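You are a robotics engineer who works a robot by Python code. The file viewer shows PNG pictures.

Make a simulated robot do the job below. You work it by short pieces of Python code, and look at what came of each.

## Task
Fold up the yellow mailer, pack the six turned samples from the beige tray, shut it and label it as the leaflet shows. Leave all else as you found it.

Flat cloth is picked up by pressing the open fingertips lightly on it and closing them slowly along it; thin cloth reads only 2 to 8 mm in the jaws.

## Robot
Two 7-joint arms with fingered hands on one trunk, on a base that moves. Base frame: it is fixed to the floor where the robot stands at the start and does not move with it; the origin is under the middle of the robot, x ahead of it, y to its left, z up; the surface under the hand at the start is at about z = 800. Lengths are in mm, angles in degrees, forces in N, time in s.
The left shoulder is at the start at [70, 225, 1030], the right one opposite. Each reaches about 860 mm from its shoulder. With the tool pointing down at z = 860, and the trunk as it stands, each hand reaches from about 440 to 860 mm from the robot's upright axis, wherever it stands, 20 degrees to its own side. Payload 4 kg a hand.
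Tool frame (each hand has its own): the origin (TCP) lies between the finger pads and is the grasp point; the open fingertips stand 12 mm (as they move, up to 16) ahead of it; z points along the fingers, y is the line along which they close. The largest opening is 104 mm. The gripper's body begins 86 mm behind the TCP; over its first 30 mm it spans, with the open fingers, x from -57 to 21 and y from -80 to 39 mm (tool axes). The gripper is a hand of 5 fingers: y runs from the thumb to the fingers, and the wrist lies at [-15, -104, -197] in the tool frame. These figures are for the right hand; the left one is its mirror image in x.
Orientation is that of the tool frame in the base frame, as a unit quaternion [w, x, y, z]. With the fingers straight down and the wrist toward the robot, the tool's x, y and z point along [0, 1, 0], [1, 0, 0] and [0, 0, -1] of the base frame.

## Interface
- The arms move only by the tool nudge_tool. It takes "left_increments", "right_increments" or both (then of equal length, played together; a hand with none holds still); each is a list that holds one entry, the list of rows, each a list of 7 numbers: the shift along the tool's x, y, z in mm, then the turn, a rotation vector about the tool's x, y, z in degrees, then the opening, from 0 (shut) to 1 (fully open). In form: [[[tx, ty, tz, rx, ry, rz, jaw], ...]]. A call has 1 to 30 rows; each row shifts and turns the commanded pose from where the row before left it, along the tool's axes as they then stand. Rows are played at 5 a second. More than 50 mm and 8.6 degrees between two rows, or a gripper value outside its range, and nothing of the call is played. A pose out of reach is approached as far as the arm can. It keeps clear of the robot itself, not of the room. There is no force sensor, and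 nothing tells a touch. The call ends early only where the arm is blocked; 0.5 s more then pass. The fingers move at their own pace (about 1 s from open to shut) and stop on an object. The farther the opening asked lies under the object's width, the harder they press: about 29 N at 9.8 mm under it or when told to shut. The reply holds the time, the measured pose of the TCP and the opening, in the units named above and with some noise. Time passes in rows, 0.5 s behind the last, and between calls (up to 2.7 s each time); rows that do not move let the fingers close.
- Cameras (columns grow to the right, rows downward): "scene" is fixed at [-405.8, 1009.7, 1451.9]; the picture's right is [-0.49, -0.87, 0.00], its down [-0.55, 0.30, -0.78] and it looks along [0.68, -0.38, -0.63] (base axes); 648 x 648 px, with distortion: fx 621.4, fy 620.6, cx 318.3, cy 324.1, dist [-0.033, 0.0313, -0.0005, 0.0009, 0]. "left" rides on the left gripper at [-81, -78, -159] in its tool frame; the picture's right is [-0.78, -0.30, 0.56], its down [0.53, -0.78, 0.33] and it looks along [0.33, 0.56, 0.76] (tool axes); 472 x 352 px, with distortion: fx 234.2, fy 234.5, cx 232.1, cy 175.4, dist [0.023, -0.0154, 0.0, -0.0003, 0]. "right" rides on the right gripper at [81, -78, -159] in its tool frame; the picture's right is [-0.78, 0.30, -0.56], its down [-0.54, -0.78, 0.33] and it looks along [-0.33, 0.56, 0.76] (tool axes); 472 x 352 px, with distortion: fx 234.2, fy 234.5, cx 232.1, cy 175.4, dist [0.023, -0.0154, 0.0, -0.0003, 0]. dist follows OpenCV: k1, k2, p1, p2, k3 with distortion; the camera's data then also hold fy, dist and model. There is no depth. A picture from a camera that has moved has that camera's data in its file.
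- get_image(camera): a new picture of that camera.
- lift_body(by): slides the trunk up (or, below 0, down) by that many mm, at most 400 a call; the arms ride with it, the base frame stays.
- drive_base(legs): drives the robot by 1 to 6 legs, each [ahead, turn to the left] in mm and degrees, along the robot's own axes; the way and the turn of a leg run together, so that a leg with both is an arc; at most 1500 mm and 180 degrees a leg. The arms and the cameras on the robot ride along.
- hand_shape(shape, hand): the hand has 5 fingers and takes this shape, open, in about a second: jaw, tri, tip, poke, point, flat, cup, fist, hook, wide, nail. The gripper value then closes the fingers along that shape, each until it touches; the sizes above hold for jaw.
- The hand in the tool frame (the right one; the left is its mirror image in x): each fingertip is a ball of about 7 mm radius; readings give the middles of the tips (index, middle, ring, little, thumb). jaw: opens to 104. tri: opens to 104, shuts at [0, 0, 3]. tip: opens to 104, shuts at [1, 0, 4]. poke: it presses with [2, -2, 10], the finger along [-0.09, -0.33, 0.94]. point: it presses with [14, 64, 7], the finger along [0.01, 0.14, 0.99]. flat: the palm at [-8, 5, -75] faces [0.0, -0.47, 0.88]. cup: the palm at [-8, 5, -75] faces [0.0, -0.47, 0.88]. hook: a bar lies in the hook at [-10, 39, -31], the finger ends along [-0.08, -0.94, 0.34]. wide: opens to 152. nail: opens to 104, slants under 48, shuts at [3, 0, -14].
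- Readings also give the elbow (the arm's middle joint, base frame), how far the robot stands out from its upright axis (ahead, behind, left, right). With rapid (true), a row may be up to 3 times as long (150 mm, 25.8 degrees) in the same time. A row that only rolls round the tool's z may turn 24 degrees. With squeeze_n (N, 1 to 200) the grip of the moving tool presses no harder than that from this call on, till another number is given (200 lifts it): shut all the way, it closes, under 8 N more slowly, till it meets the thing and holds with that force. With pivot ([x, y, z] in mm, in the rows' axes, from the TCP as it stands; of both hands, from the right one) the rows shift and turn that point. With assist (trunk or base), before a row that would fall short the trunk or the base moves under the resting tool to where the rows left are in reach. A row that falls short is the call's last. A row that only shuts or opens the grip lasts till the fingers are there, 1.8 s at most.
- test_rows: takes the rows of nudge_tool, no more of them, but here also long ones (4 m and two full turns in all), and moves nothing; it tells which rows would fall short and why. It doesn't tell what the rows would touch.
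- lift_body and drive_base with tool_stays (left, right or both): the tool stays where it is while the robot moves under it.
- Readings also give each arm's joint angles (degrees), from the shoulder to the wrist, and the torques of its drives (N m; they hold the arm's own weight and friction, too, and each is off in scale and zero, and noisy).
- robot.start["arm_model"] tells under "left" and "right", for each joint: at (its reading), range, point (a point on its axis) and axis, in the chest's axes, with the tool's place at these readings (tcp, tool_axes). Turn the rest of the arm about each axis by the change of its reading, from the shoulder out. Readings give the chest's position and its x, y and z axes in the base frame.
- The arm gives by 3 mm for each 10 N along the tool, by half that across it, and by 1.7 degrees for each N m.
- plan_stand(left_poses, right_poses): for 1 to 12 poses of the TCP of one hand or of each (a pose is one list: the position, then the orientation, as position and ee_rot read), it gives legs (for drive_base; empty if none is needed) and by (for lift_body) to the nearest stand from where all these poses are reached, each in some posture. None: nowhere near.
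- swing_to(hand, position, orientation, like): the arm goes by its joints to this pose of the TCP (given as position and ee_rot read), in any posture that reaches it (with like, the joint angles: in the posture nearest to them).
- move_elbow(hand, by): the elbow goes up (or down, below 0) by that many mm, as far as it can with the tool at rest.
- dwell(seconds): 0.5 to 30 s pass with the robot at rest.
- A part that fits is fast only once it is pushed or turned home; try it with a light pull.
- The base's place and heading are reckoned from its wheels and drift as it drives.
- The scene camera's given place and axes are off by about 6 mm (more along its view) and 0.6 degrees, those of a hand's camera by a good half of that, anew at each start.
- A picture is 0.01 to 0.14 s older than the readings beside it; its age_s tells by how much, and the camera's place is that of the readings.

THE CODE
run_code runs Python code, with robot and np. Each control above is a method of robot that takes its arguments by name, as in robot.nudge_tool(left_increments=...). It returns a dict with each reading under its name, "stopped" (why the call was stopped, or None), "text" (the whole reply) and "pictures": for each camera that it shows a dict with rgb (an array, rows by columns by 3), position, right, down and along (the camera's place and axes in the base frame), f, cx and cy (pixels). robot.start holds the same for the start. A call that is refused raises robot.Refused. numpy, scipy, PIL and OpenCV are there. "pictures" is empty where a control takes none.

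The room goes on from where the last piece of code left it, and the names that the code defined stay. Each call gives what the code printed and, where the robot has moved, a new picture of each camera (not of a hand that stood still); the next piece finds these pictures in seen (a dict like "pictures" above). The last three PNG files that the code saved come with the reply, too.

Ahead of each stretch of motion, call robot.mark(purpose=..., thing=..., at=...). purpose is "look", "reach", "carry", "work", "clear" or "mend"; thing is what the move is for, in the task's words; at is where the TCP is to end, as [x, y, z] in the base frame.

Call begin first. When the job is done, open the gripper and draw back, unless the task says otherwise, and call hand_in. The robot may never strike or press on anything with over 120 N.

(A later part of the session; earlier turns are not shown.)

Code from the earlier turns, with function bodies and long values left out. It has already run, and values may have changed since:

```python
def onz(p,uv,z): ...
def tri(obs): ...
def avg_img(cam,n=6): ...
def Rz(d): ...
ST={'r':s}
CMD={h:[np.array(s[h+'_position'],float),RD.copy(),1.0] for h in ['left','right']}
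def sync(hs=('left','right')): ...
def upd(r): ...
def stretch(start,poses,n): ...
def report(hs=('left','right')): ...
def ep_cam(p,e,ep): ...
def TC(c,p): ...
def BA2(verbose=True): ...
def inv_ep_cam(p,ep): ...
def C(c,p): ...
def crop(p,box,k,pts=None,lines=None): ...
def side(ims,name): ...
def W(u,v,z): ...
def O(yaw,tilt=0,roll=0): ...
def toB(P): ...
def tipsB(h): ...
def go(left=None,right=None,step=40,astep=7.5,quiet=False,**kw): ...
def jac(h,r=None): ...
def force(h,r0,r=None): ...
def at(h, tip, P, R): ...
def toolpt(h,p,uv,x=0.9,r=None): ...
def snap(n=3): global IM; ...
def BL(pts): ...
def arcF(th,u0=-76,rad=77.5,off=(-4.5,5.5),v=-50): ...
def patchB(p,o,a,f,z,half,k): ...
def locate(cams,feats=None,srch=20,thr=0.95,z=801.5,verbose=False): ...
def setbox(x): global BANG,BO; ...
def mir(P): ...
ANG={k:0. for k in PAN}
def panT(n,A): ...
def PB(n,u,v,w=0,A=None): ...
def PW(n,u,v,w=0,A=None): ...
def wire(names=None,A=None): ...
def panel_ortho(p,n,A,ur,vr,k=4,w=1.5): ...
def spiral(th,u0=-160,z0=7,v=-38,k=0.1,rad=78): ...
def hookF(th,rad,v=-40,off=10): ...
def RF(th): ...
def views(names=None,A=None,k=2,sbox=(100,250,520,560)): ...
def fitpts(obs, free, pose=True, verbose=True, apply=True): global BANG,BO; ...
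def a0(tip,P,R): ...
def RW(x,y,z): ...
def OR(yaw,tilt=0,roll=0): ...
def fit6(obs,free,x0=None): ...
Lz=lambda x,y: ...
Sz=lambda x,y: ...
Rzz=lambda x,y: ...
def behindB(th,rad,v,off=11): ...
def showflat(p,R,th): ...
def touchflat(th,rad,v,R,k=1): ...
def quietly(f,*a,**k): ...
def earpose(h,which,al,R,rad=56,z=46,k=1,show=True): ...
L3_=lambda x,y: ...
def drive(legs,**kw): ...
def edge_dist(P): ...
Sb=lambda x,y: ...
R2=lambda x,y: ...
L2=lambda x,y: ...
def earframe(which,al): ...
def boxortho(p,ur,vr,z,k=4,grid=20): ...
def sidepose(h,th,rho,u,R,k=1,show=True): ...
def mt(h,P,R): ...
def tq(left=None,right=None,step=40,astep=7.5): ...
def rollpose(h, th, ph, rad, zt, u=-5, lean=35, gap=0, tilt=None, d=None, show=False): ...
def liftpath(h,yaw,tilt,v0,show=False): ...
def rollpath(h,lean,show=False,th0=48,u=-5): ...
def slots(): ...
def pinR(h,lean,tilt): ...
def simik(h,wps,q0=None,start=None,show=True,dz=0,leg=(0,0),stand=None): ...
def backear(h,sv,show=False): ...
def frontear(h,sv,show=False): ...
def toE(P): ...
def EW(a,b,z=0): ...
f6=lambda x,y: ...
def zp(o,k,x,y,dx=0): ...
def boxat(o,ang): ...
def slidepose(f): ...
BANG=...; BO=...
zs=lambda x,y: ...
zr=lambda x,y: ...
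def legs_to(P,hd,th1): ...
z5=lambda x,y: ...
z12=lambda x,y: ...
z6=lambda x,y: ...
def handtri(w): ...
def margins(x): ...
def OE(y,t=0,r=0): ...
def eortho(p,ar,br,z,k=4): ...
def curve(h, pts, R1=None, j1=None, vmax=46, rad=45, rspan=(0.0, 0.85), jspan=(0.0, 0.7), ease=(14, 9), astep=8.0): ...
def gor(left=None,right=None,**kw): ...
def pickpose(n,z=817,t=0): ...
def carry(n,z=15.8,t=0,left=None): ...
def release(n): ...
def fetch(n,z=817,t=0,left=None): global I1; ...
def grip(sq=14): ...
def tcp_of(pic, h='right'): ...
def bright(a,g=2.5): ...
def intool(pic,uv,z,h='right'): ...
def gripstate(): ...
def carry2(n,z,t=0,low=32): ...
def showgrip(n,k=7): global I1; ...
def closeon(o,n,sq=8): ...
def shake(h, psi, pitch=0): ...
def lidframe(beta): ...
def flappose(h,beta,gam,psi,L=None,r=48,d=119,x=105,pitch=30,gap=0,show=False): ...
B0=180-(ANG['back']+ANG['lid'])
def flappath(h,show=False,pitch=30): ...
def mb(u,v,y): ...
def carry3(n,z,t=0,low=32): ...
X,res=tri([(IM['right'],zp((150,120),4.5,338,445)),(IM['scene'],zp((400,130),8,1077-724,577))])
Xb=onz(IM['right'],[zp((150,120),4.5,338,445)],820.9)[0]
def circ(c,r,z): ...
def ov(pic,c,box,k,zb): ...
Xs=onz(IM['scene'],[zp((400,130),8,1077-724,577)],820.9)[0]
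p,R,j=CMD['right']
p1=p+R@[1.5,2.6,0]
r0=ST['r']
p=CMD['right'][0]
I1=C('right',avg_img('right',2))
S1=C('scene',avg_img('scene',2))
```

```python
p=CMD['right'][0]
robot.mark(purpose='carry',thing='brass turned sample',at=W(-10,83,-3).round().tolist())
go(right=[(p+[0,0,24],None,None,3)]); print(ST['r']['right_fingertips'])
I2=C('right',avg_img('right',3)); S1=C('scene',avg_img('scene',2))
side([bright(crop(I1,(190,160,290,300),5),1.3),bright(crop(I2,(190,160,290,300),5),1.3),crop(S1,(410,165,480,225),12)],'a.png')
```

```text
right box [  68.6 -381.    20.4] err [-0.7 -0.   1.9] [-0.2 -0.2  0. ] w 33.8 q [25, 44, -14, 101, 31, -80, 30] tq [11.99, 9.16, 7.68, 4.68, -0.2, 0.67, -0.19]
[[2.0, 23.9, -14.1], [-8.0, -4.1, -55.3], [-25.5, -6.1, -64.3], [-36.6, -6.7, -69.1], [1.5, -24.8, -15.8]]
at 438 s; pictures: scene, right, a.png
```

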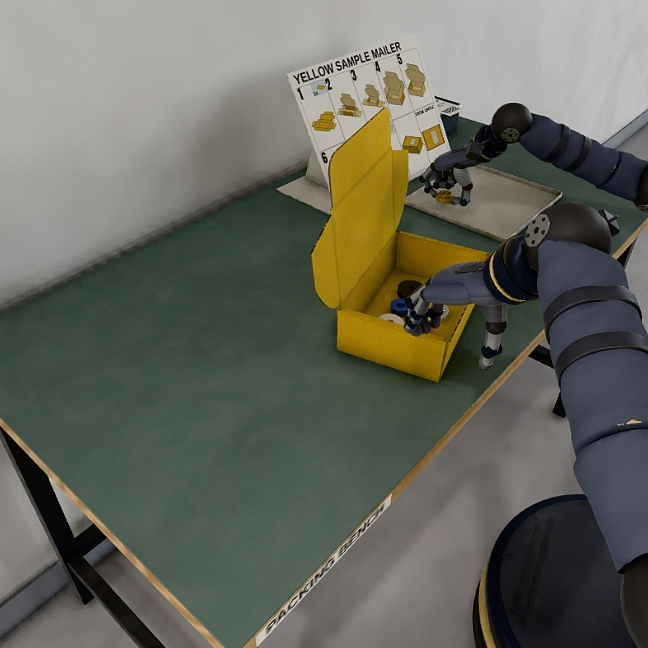

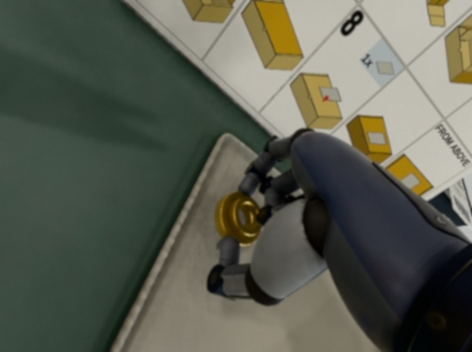

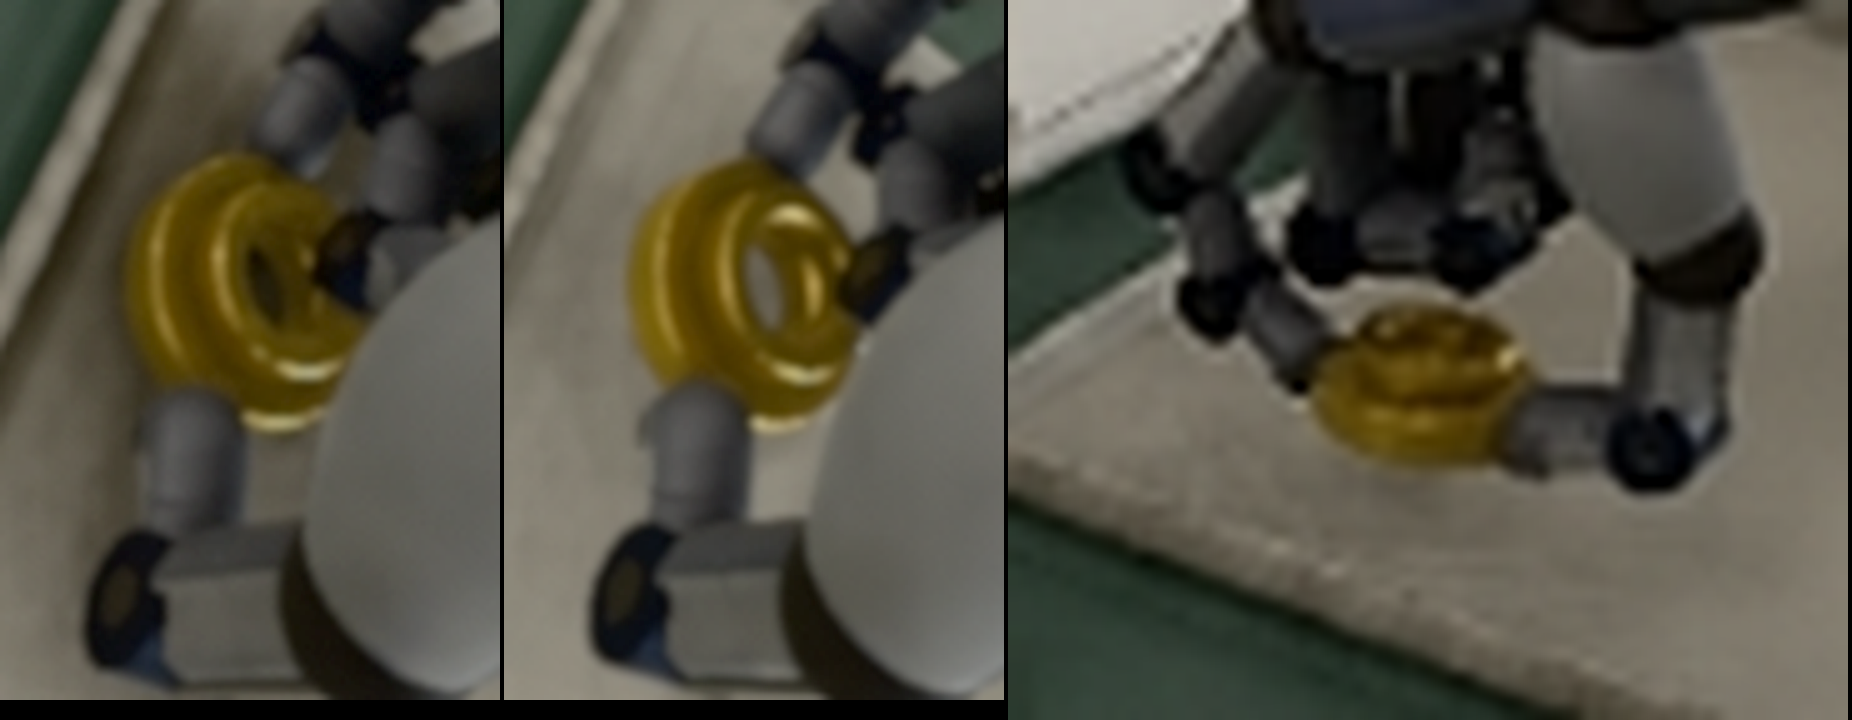

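```python
g0=gripstate()[0]
w=curve('right',[W(20,-290,24),W(5,-225,26)],O(5),rspan=(0.1,1.0),rad=40,ease=(10,16),vmax=36)
gor(right=w,quiet=True); g1=gripstate()[0]; print(g0,g1)
if abs(g1-g0)<2.2:
    w=curve('right',[W(0,-200,96),W(-10,83,99),W(-10,83,-4.5)],O(13),rspan=(0.0,0.65),rad=34,ease=(14,8),vmax=38)
    Bx=np.array([toB(q[0]) for q in w]); print(len(w),'lowest over wall',Bx[(Bx[:,1]>-160)&(Bx[:,1]<-85),2].min())
    gor(right=w); print(gripstate())
snap(2)
side([bright(crop(IM['right'],(60,60,360,340),2.6),1.2),crop(IM['left'],(200,0,472,220),3.2)],'a.png')
```

```text
33.8 33.9
15 lowest over wall 96.44276255813668
right box [-8.5 81.1 -3.4] err [ 1.5 -1.9  1.1] [-0.2 -0.1 -0.1] w 33.9 q [52, 7, -72, 99, 19, -89, 63] tq [13.46, -2.99, 7.24, 3.65, -0.39, 0.3, -0.27]
(33.9, np.float64(-26.7))
at 443 s; pictures: scene, right, a.png
```

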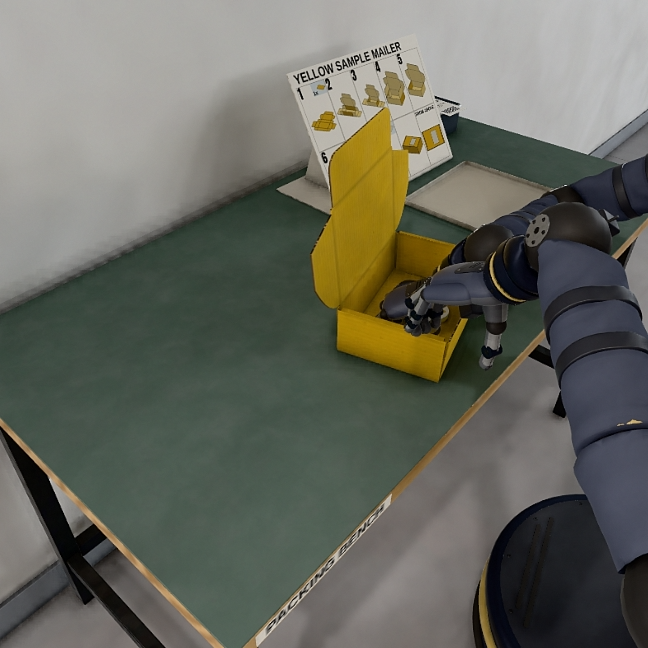

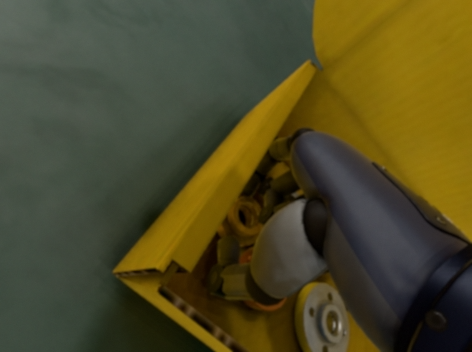

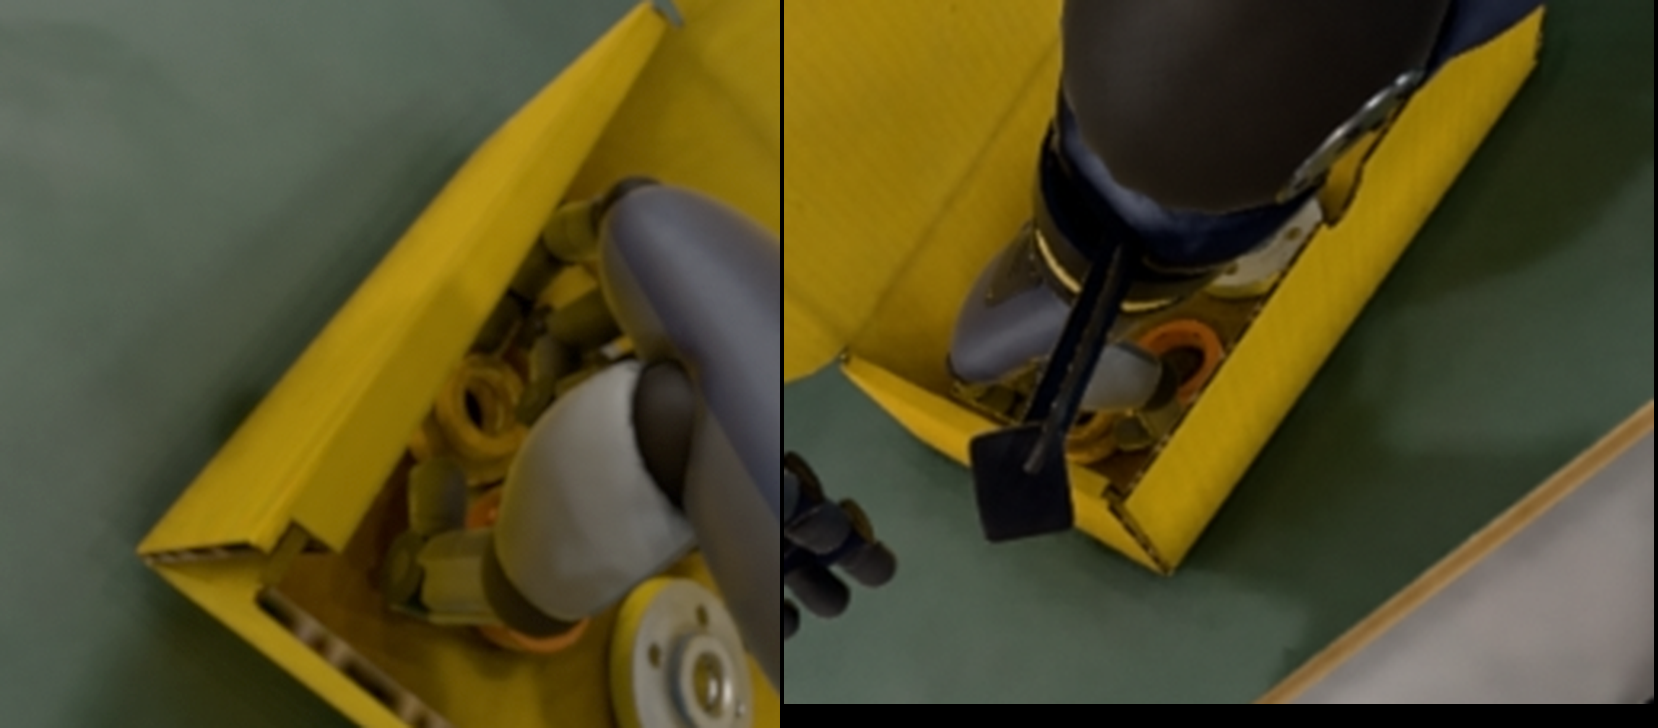

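```python
robot.mark(purpose='clear',thing='brass turned sample',at=(CMD['right'][0]+[0,0,110]).round().tolist())
go(right=[(None,None,0.46)],squeeze_n=200)
r=upd(robot.lift_body(by=110)); sync(); report(); print(r['chest position'],toB(r['left_elbow']),toB(r['right_elbow']))
snap(4)
side([bright(crop(IM['right'],(0,0,472,352),2,lines=wire(['base','lid','duL','spL','front'])),1.2),crop(IM['left'],(0,0,472,352),2,lines=wire(['base','lid','duL','spL','front','tuck']))],'a.png')
side([crop(IM['scene'],(290,90,560,400),3,lines=wire(['base','lid','duL','duR','spL','front','tuck']))],'b.png')
```

```text
right box [-8.3 81.1 -3. ] err [ 1.7 -1.9  1.5] [-0.1 -0.1  0. ] w 48.1 q [52, 7, -72, 99, 19, -90, 63] tq [12.97, -2.33, 6.97, 4.06, -0.02, 0.14, -0.23]
left box [-115.5  208.3  271. ] err [0. 0. 0.] [0. 0. 0.] w 73.4 q [64, 76, -53, 144, 72, -73, 42] tq [7.8, 4.53, 7.04, -0.54, -0.33, 0.71, 0.02]
right box [ -9.9  81.9 105.4] err [0. 0. 0.] [0. 0. 0.] w 48.4 q [52, 7, -73, 99, 19, -89, 64] tq [14.19, -2.32, 7.9, 4.51, -0.37, 0.14, -0.2]
[-199.1, 192.5, 1234.9] [-345.93157932  537.41262068  405.2       ] [-174.42954545 -251.54726574  237.6       ]
at 447 s; pictures: scene, right, left, a.png, b.png
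```

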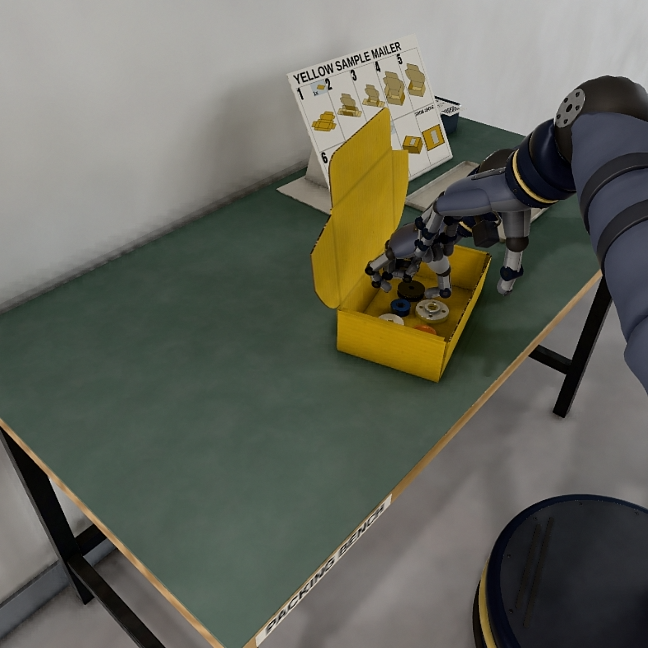

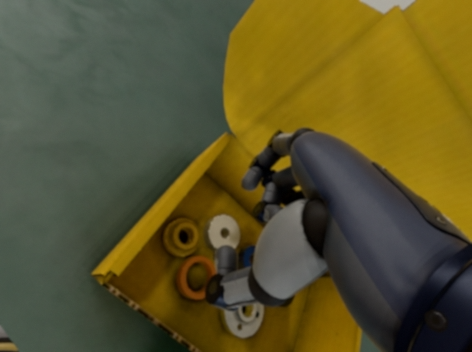

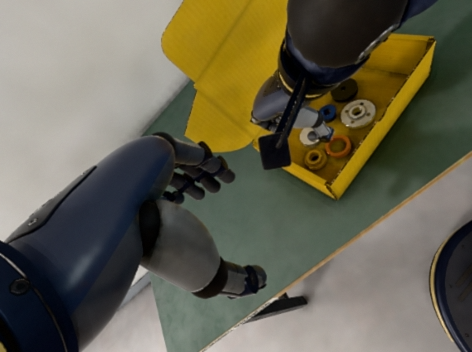

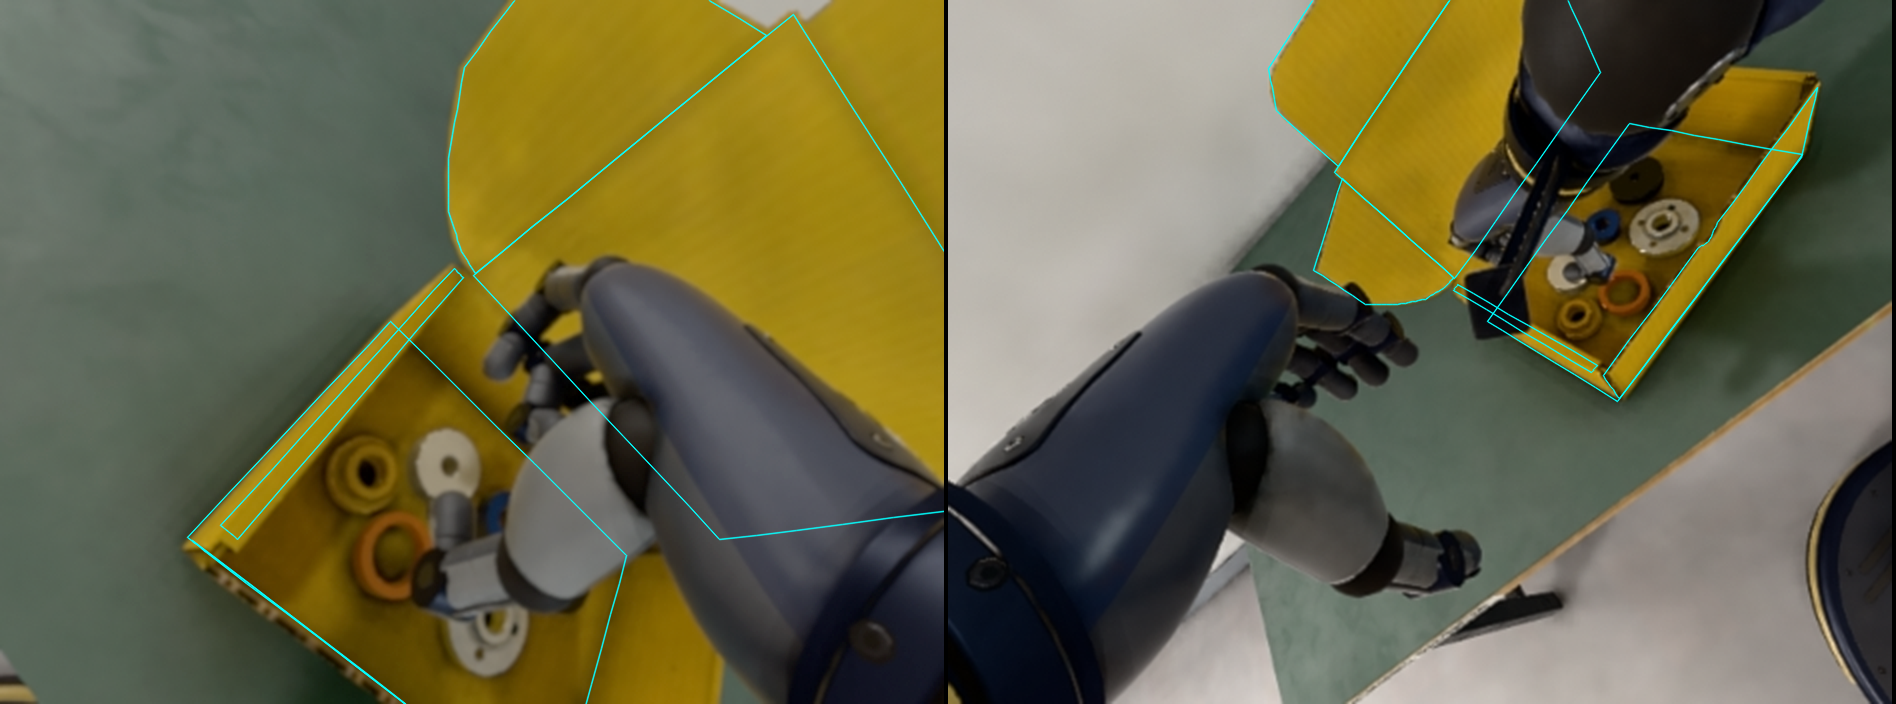

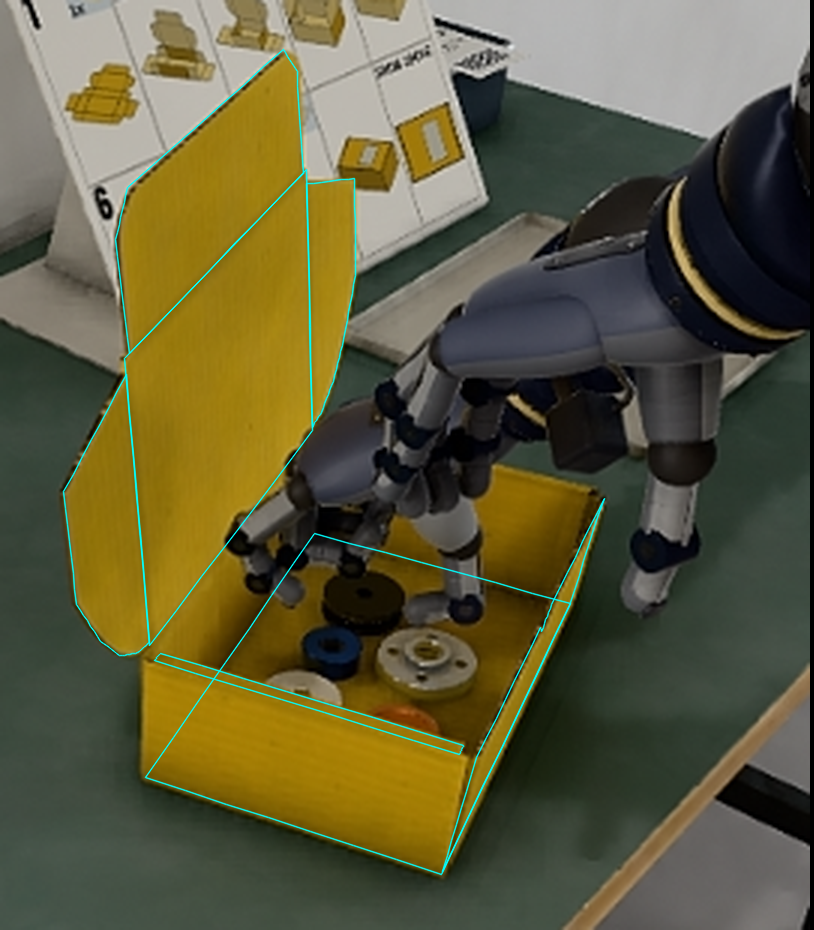

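```python
def tuckpush(beta,gam,R,r=56,w=50,gap=0,v=-8,h='left'):
    H,ex,nb=lidframe(beta); g=np.radians(gam); td=np.cos(g)*ex-np.sin(g)*nb; tn=np.sin(g)*ex+np.cos(g)*nb
    I=H+160*ex+r*td+(7.5+gap)*tn+[0,v,0]
    return (at(h,[-6 if h=='left' else 6,w/2+7,3],W(*I),R),R,w/104)
Rp=O(-15,4)
p_start=tuckpush(B0,-2,Rp,gap=9)
push=[tuckpush(b,g,Rp) for b,g in [(90,3),(86,15),(86,32),(86,50),(86,68),(86,85),(86,99)]]
H,ex,nb=lidframe(86); Rs=shake('right',36,-6); ps=at('right',[6,7,4],W(*(H+123*ex-8.5*nb+[0,0,0])),Rs)
print(toB(ps),[toB(q[0]).round().tolist() for q in [p_start]+push])
def plans():
    wl=curve('left',[W(-20,90,352),p_start[0]+[0,0,55],p_start[0]],Rp,p_start[2],rad=40,ease=(14,12),vmax=34)
    wr=curve('right',[W(-15,20,185),ps+Rz(BANG)@[-30,-8,0],ps],Rs,0.0,rspan=(0.08,0.92),jspan=(0,0.3),rad=30,ease=(16,10))
    return wl,wr
wl,wr=plans(); print(len(wl),len(wr))
print(tq(left=stretch(CMD['left'],wl,len(wr))+push,right=wr+[(None,None,None,len(push))],step=49.5,astep=8.5))
simik('right',wr[3::4]+[wr[-1]]); simik('left',wl[3::4]+push[::3])
```

```text
[ 62.29695571   3.69349948 195.55208021] [[100.0, 6.0, 292.0], [61.0, 6.0, 297.0], [34.0, 6.0, 296.0], [19.0, 6.0, 290.0], [5.0, 6.0, 279.0], [-5.0, 6.0, 265.0], [-10.0, 6.0, 249.0], [-11.0, 6.0, 235.0]]
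13 17
(24, ['every row is in reach'])
tcp [-12.0, 59.0, 134.0] e 0.0 q [46, 17, -70, 113, 10, -82, 80] elb [-198.0, -310.0, 218.0] wr [-140.0, -16.0, 301.0] sw 388
tcp [-12.0, 28.0, 174.0] e 0.0 q [25, 22, -57, 124, -13, -69, 96] elb [-295.0, -339.0, 156.0] wr [-186.0, -72.0, 272.0] sw 336
tcp [23.0, 2.0, 193.0] e 0.0 q [2, 9, -37, 118, -38, -42, 113] elb [-407.0, -267.0, 108.0] wr [-185.0, -79.0, 215.0] sw 366
tcp [60.0, 3.0, 196.0] e 0.0 q [-1, -7, -31, 101, -84, -32, 166] elb [-424.0, -181.0, 108.0] wr [-159.0, -27.0, 160.0] sw 439
tcp [62.0, 4.0, 196.0] e 0.0 q [1, -4, -34, 100, -82, -35, 167] elb [-412.0, -194.0, 107.0] wr [-157.0, -26.0, 160.0] sw 441
tcp [-60.0, 139.0, 318.0] e 0.0 q [86, 56, -68, 133, 70, -83, 55] elb [-233.0, 483.0, 428.0] wr [-156.0, 194.0, 513.0] sw 290
tcp [29.0, 56.0, 350.0] e 0.0 q [101, 36, -83, 112, 69, -78, 60] elb [-161.0, 399.0, 488.0] wr [-75.0, 105.0, 542.0] sw 392
tcp [100.0, 6.0, 304.0] e 0.0 q [95, 24, -86, 95, 60, -73, 60] elb [-127.0, 337.0, 464.0] wr [-10.0, 51.0, 493.0] sw 461
tcp [61.0, 6.0, 297.0] e 0.0 q [95, 27, -87, 104, 59, -76, 67] elb [-132.0, 350.0, 463.0] wr [-49.0, 51.0, 486.0] sw 424
tcp [5.0, 6.0, 279.0] e 0.0 q [95, 29, -89, 116, 56, -80, 76] elb [-136.0, 360.0, 462.0] wr [-105.0, 51.0, 469.0] sw 372
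tcp [-11.0, 6.0, 235.0] e 0.0 q [90, 29, -92, 120, 49, -79, 81] elb [-135.0, 361.0, 436.0] wr [-121.0, 51.0, 424.0] sw 357
at 447 s; pictures: scene
```

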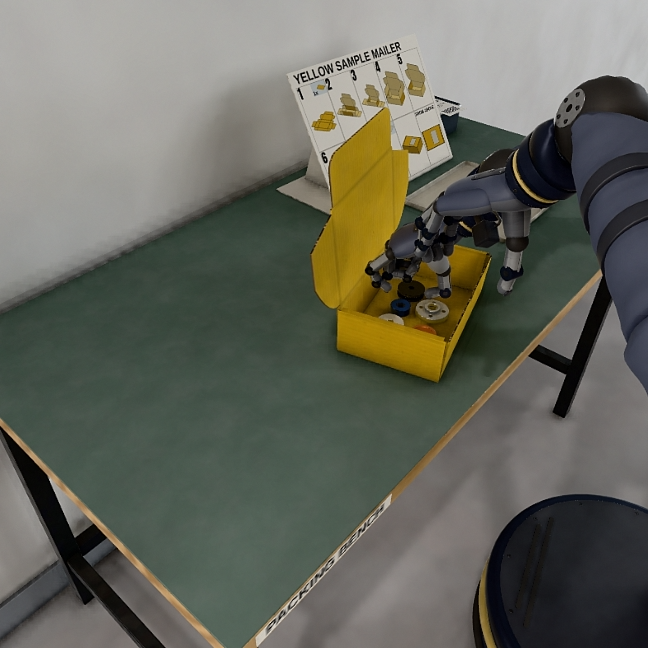

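```python
robot.mark(purpose='reach',thing='tuck flap of the mailer lid',at=p_start[0].round().tolist())
r=upd(robot.hand_shape(shape='jaw',hand='right')); CMD['right'][2]=1.0
wl,wr=plans()
gor(left=wl,right=wr)
print(tipsB('left').round(),tipsB('right').round(),toB(ST['r']['right_elbow']))
snap(2)
side([crop(IM['scene'],(260,40,560,400),2.2,lines=wire(['lid','tuck'])),crop(IM['right'],(0,0,472,352),1.3),crop(IM['left'],(0,0,472,352),1.3,lines=wire(['lid','tuck']))],'a.png')
```

```text
left box [100.3   7.  292.4] err [0.4 0.9 0. ] [ 0.1 -0.   0.2] w 49.8 q [80, 22, -68, 96, 49, -84, 52] tq [16.77, -0.24, 8.46, 1.42, -0.6, 0.71, 0.07]
right box [ 63.3   3.9 196.6] err [1.  0.2 1. ] [-0.2 -0.2  0.1] w 0.1 q [9, 5, -45, 100, -75, -47, 171] tq [8.3, -3.51, 3.0, 7.01, -0.57, 0.17, -0.32]
[[130.  -7. 291.]
 [135.   9. 290.]
 [139.  25. 295.]
 [144.  39. 307.]
 [ 69.  15. 287.]] [[ 68.   3. 204.]
 [ 67.   5. 188.]
 [ 68.   2. 170.]
 [ 61.  -6. 153.]
 [ 64.   3. 196.]] [-367.7550791  -243.89102378  110.4       ]
at 452 s; pictures: scene, right, left, a.png
```

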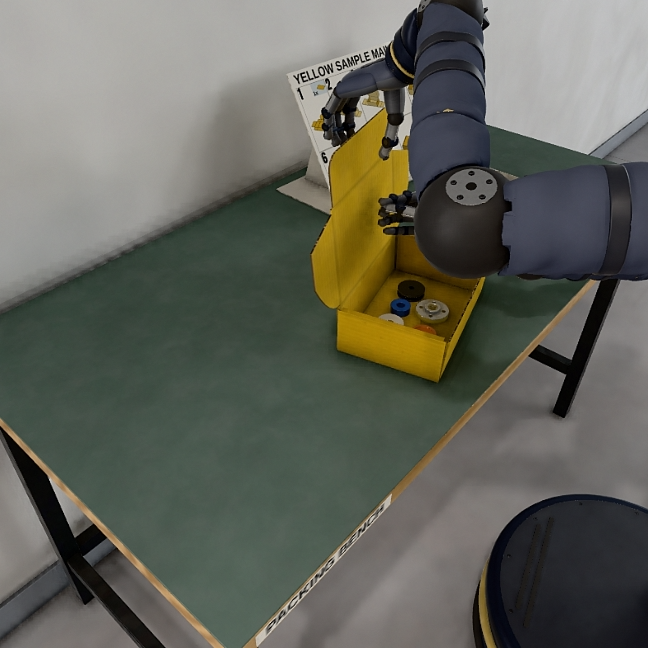

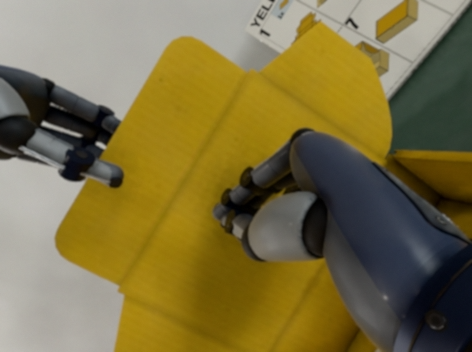

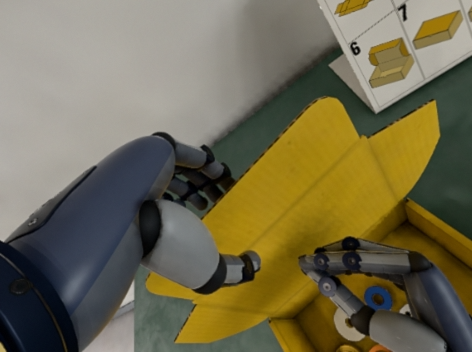

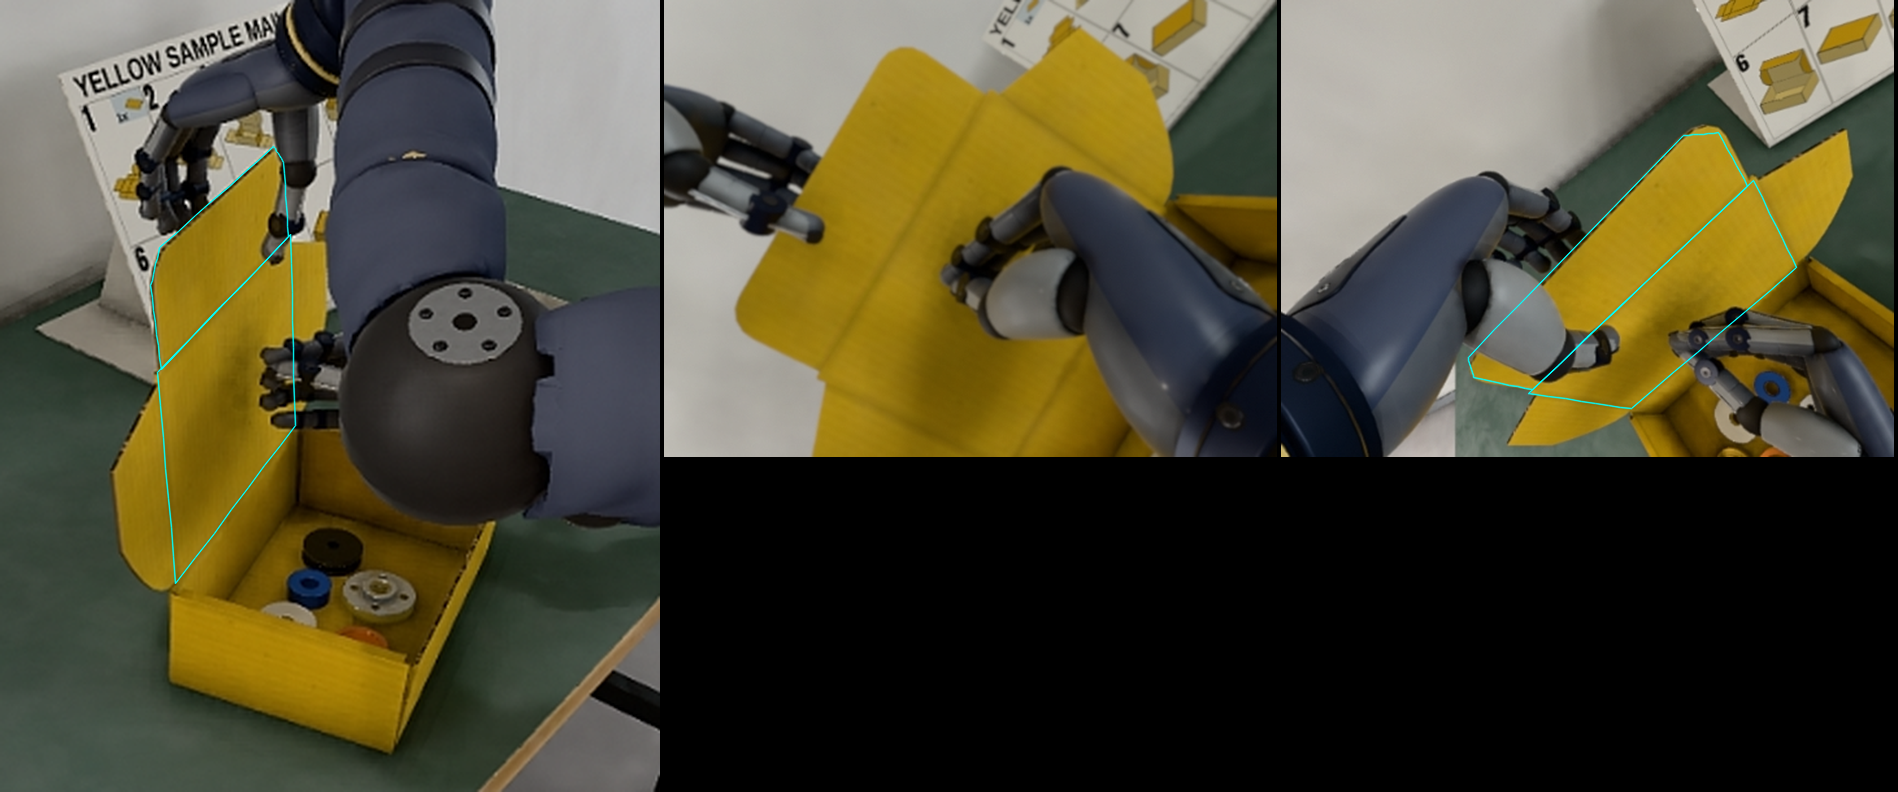

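```python
push=[tuckpush(b,g,Rp) for b,g in [(90,3),(85,15),(85,32),(85,50),(85,68),(85,85),(85,98)]]
robot.mark(purpose='work',thing='tuck flap of the mailer lid',at=push[-1][0].round().tolist())
go(left=push,step=18); report(['right'])
print(tipsB('left').round())
snap(2)
A={'lid':180-85-ANG['back'],'tuck':98}
side([crop(IM['scene'],(260,80,560,400),2.2,lines=wire(['lid','tuck','base'],A)),crop(IM['right'],(0,0,472,352),1.3,lines=wire(['lid','tuck'],A)),crop(IM['left'],(0,0,472,352),1.3,lines=wire(['lid','tuck'],A))],'a.png')
```

```text
left box [-13.8   7.  237.5] err [-0.3  0.9  2.8] [-0.1 -0.3  0.3] w 48.3 q [73, 27, -74, 121, 41, -92, 69] tq [11.39, 0.63, 5.44, 1.64, 0.45, 0.09, -0.05]
right box [ 60.2   2.2 193.1] err [-2.1 -1.5 -2.5] [-0.2  0.   0.2] w 0.1 q [9, 5, -45, 101, -74, -47, 170] tq [10.54, -4.19, 4.26, 8.21, -1.02, 0.24, -0.15]
[[ 12.  -7. 237.]
 [ 21.   9. 236.]
 [ 24.  26. 240.]
 [ 29.  39. 252.]
 [-45.  15. 232.]]
at 454 s; pictures: scene, left, a.png
```

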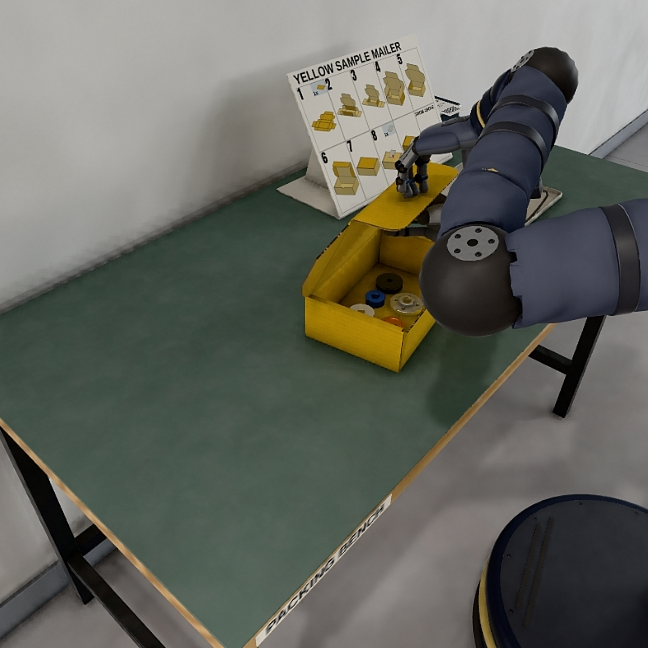

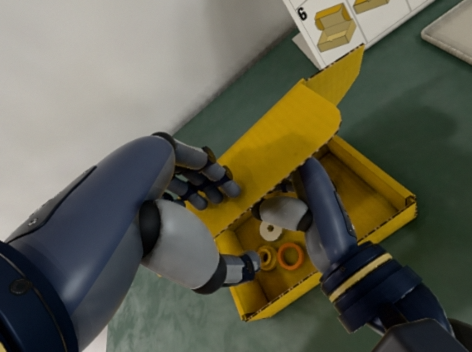

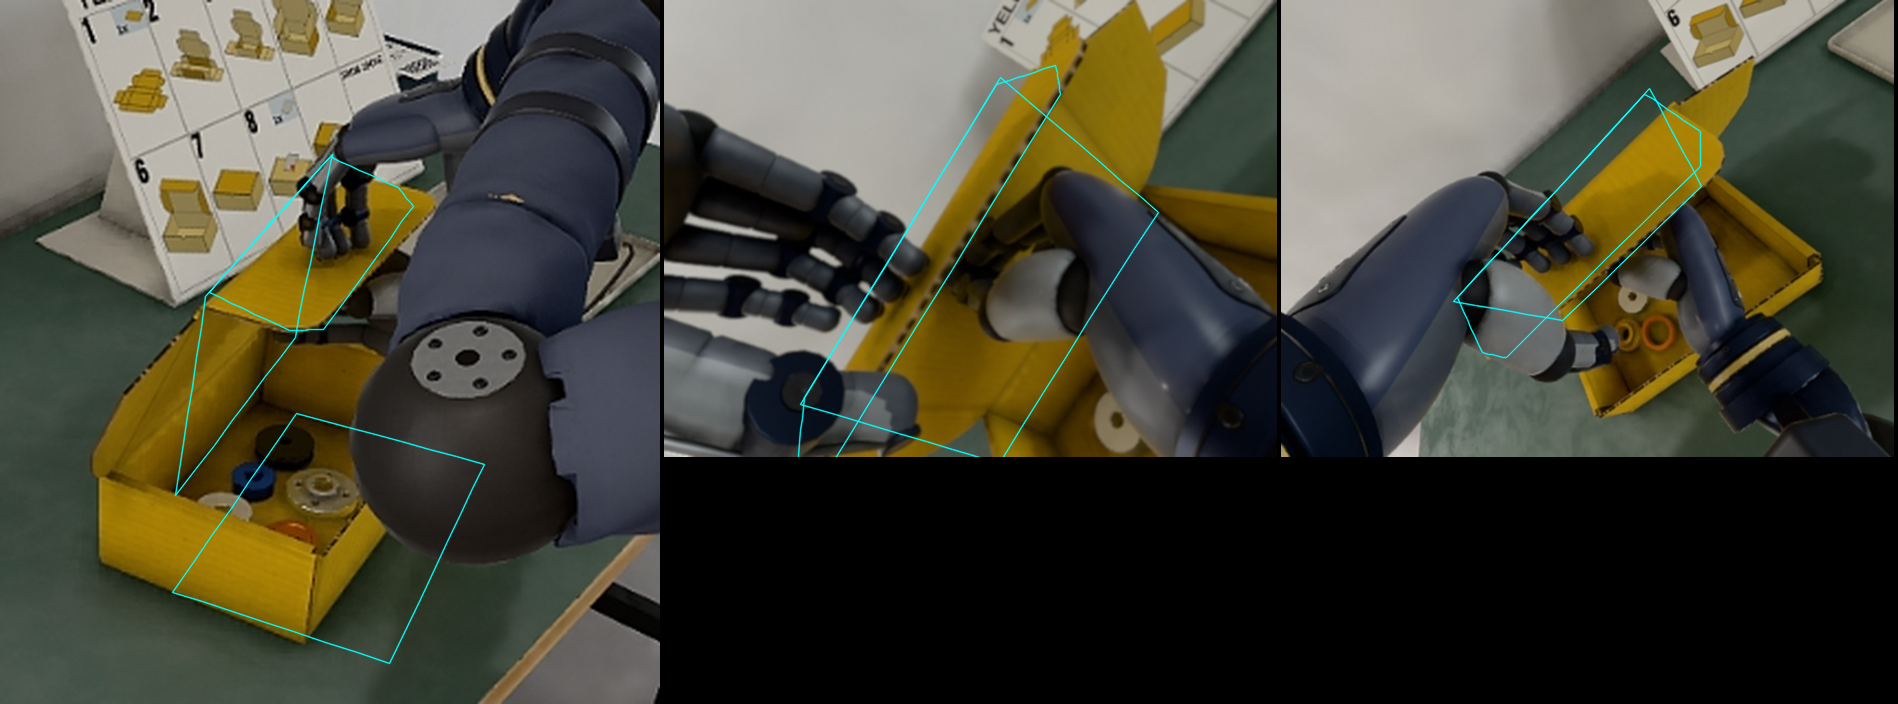

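```python
snap(4)
side([crop(IM['scene'],(290,150,480,385),4.2)],'a.png')
side([crop(IM['left'],(190,30,430,335),3.2),crop(IM['right'],(110,0,400,352),2.8)],'b.png')
```

```text
at 454 s; pictures: a.png, b.png
```

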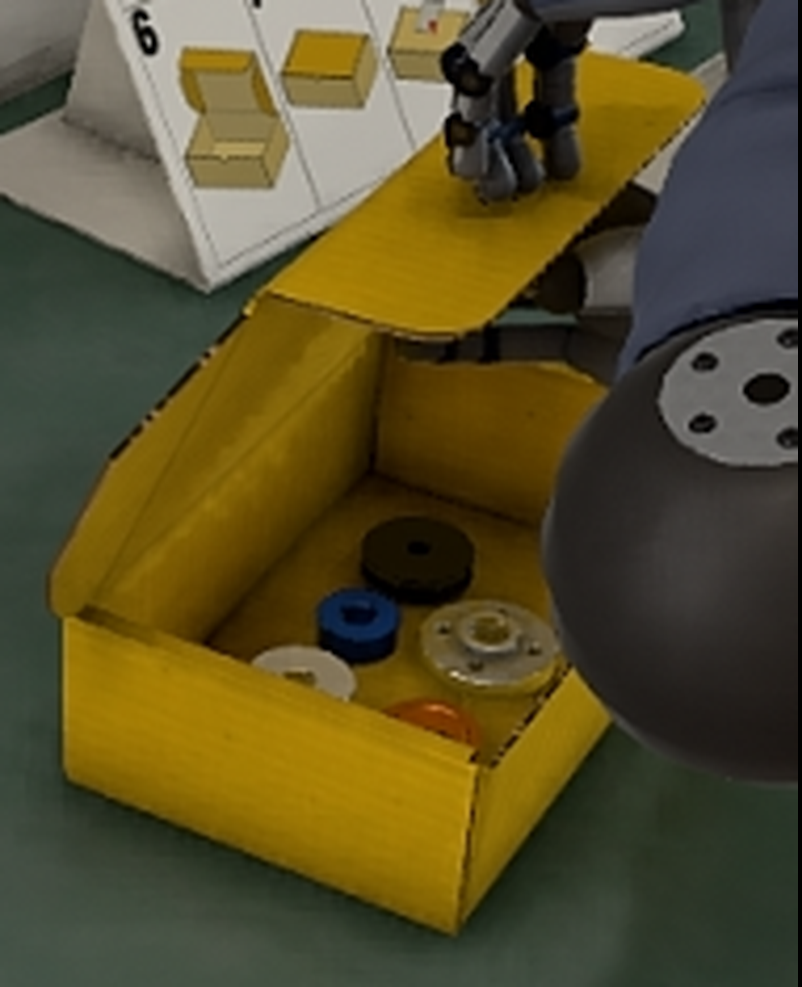

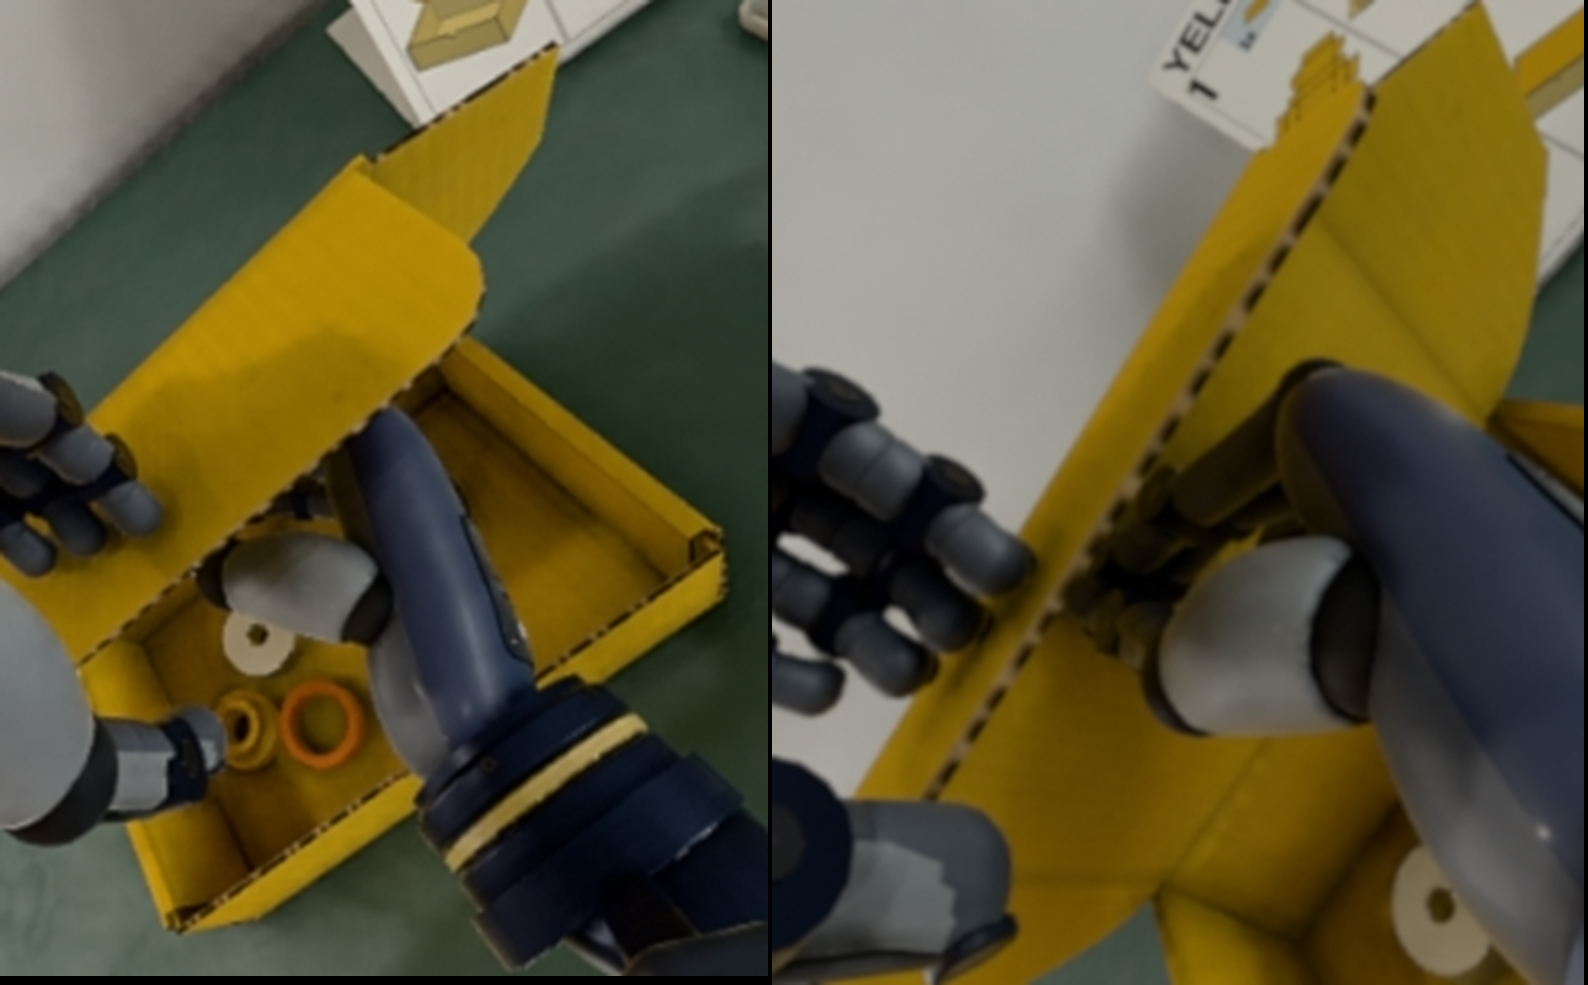

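```python
zs=lambda x,y: zp((290,150),4.2,x,y); zl=lambda x,y: zp((190,30),3.2,x,y); zr=lambda x,y: zp((110,0),2.8,x,y,772)
obs=[('scene','base',82.5,129,-1.5,zs(66,777)),('scene','base',-82.5,129,-1.5,zs(455,935)),('scene','tuck',320,112,0,zs(265,292)),('scene','duL',289,186,0,zs(110,460)),('scene','base',79.5,-119,1.5,zs(373,472)),
     ('scene','tuck',392,95,0,zs(468,330)),
     ('left','duR',289,-186,0,zl(556,43)),('left','lid',320,-117,0,zl(362,158)),('left','front',-159,-125,0,zl(720,552)),('left','front',-159,125,0,zl(182,925)),('left','base',79.5,-119,1.5,zl(448,390)),('left','tuck',392,-95,0,zl(482,305)),
     ('right','duR',289,-186,0,zr(1478,2)),('right','lid',160,117,0,zr(1160,885)),('right','lid',160,-117,0,zr(1488,420)),('right','tuck',392,-95,0,zr(1368,105))]
B_old=(BO.copy(),BANG); ANG['lid']=35; ANG['tuck']=60; setbox([55,0,-8])
fitpts(obs,['back','lid','tuck','duL','duR']); print(BO,BANG,'beta',180-ANG['back']-ANG['lid'],toB(ST['r']['chest position']),toE(W(0,0,0)))
print(tipsB('left').round(),tipsB('right').round()); print(PB('tuck',320,0),PB('tuck',392,0))
side([crop(IM['scene'],(290,150,480,385),3,lines=wire(['lid','tuck','base','duL'])),crop(IM['left'],(190,30,430,335),2.4,lines=wire(['lid','tuck','base','duR'])),crop(IM['right'],(110,0,400,352),2.1,lines=wire(['lid','tuck','duR']))],'a.png')
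```

```text
box now [256.5 517.4] 27.03
shift [-6.1 -5.7] turn 3.03 {'back': 93.4, 'lid': 19.6, 'tuck': 66.8, 'duL': -5.4, 'duR': 0.8} res [1.6, -0.4, 1.1, -1.2, 3.8, -0.8, 1.5, -3.6, -1.4, -0.9, 8.7, -0.9, 2.7, -1.2, 3.5, -0.2, -0.0, -0.4, -1.3, 1.2, -0.1, -1.5, -1.1, 12.3, -0.3, -0.5, 2.0, -3.3, -0.8, 2.1, -1.5, 16.9]
[253.58651585 509.5201396 ] 30.058328867308955 beta 66.91831128477655 [-552.32310896  -48.03121003  432.3       ] [225.0780525  460.29967671   0.        ]
[[-36.  -6. 237.]
 [-29.  12. 236.]
 [-26.  28. 240.]
 [-22.  42. 252.]
 [-95.  11. 232.]] [[ 16.   8. 199.]
 [ 16.   9. 185.]
 [ 16.   6. 167.]
 [ 10.  -2. 149.]
 [ 12.   8. 192.]]
[ 13.5272815    0.         227.04881599] [-58.47265926   0.         227.14117676]
at 454 s; pictures: a.png
```

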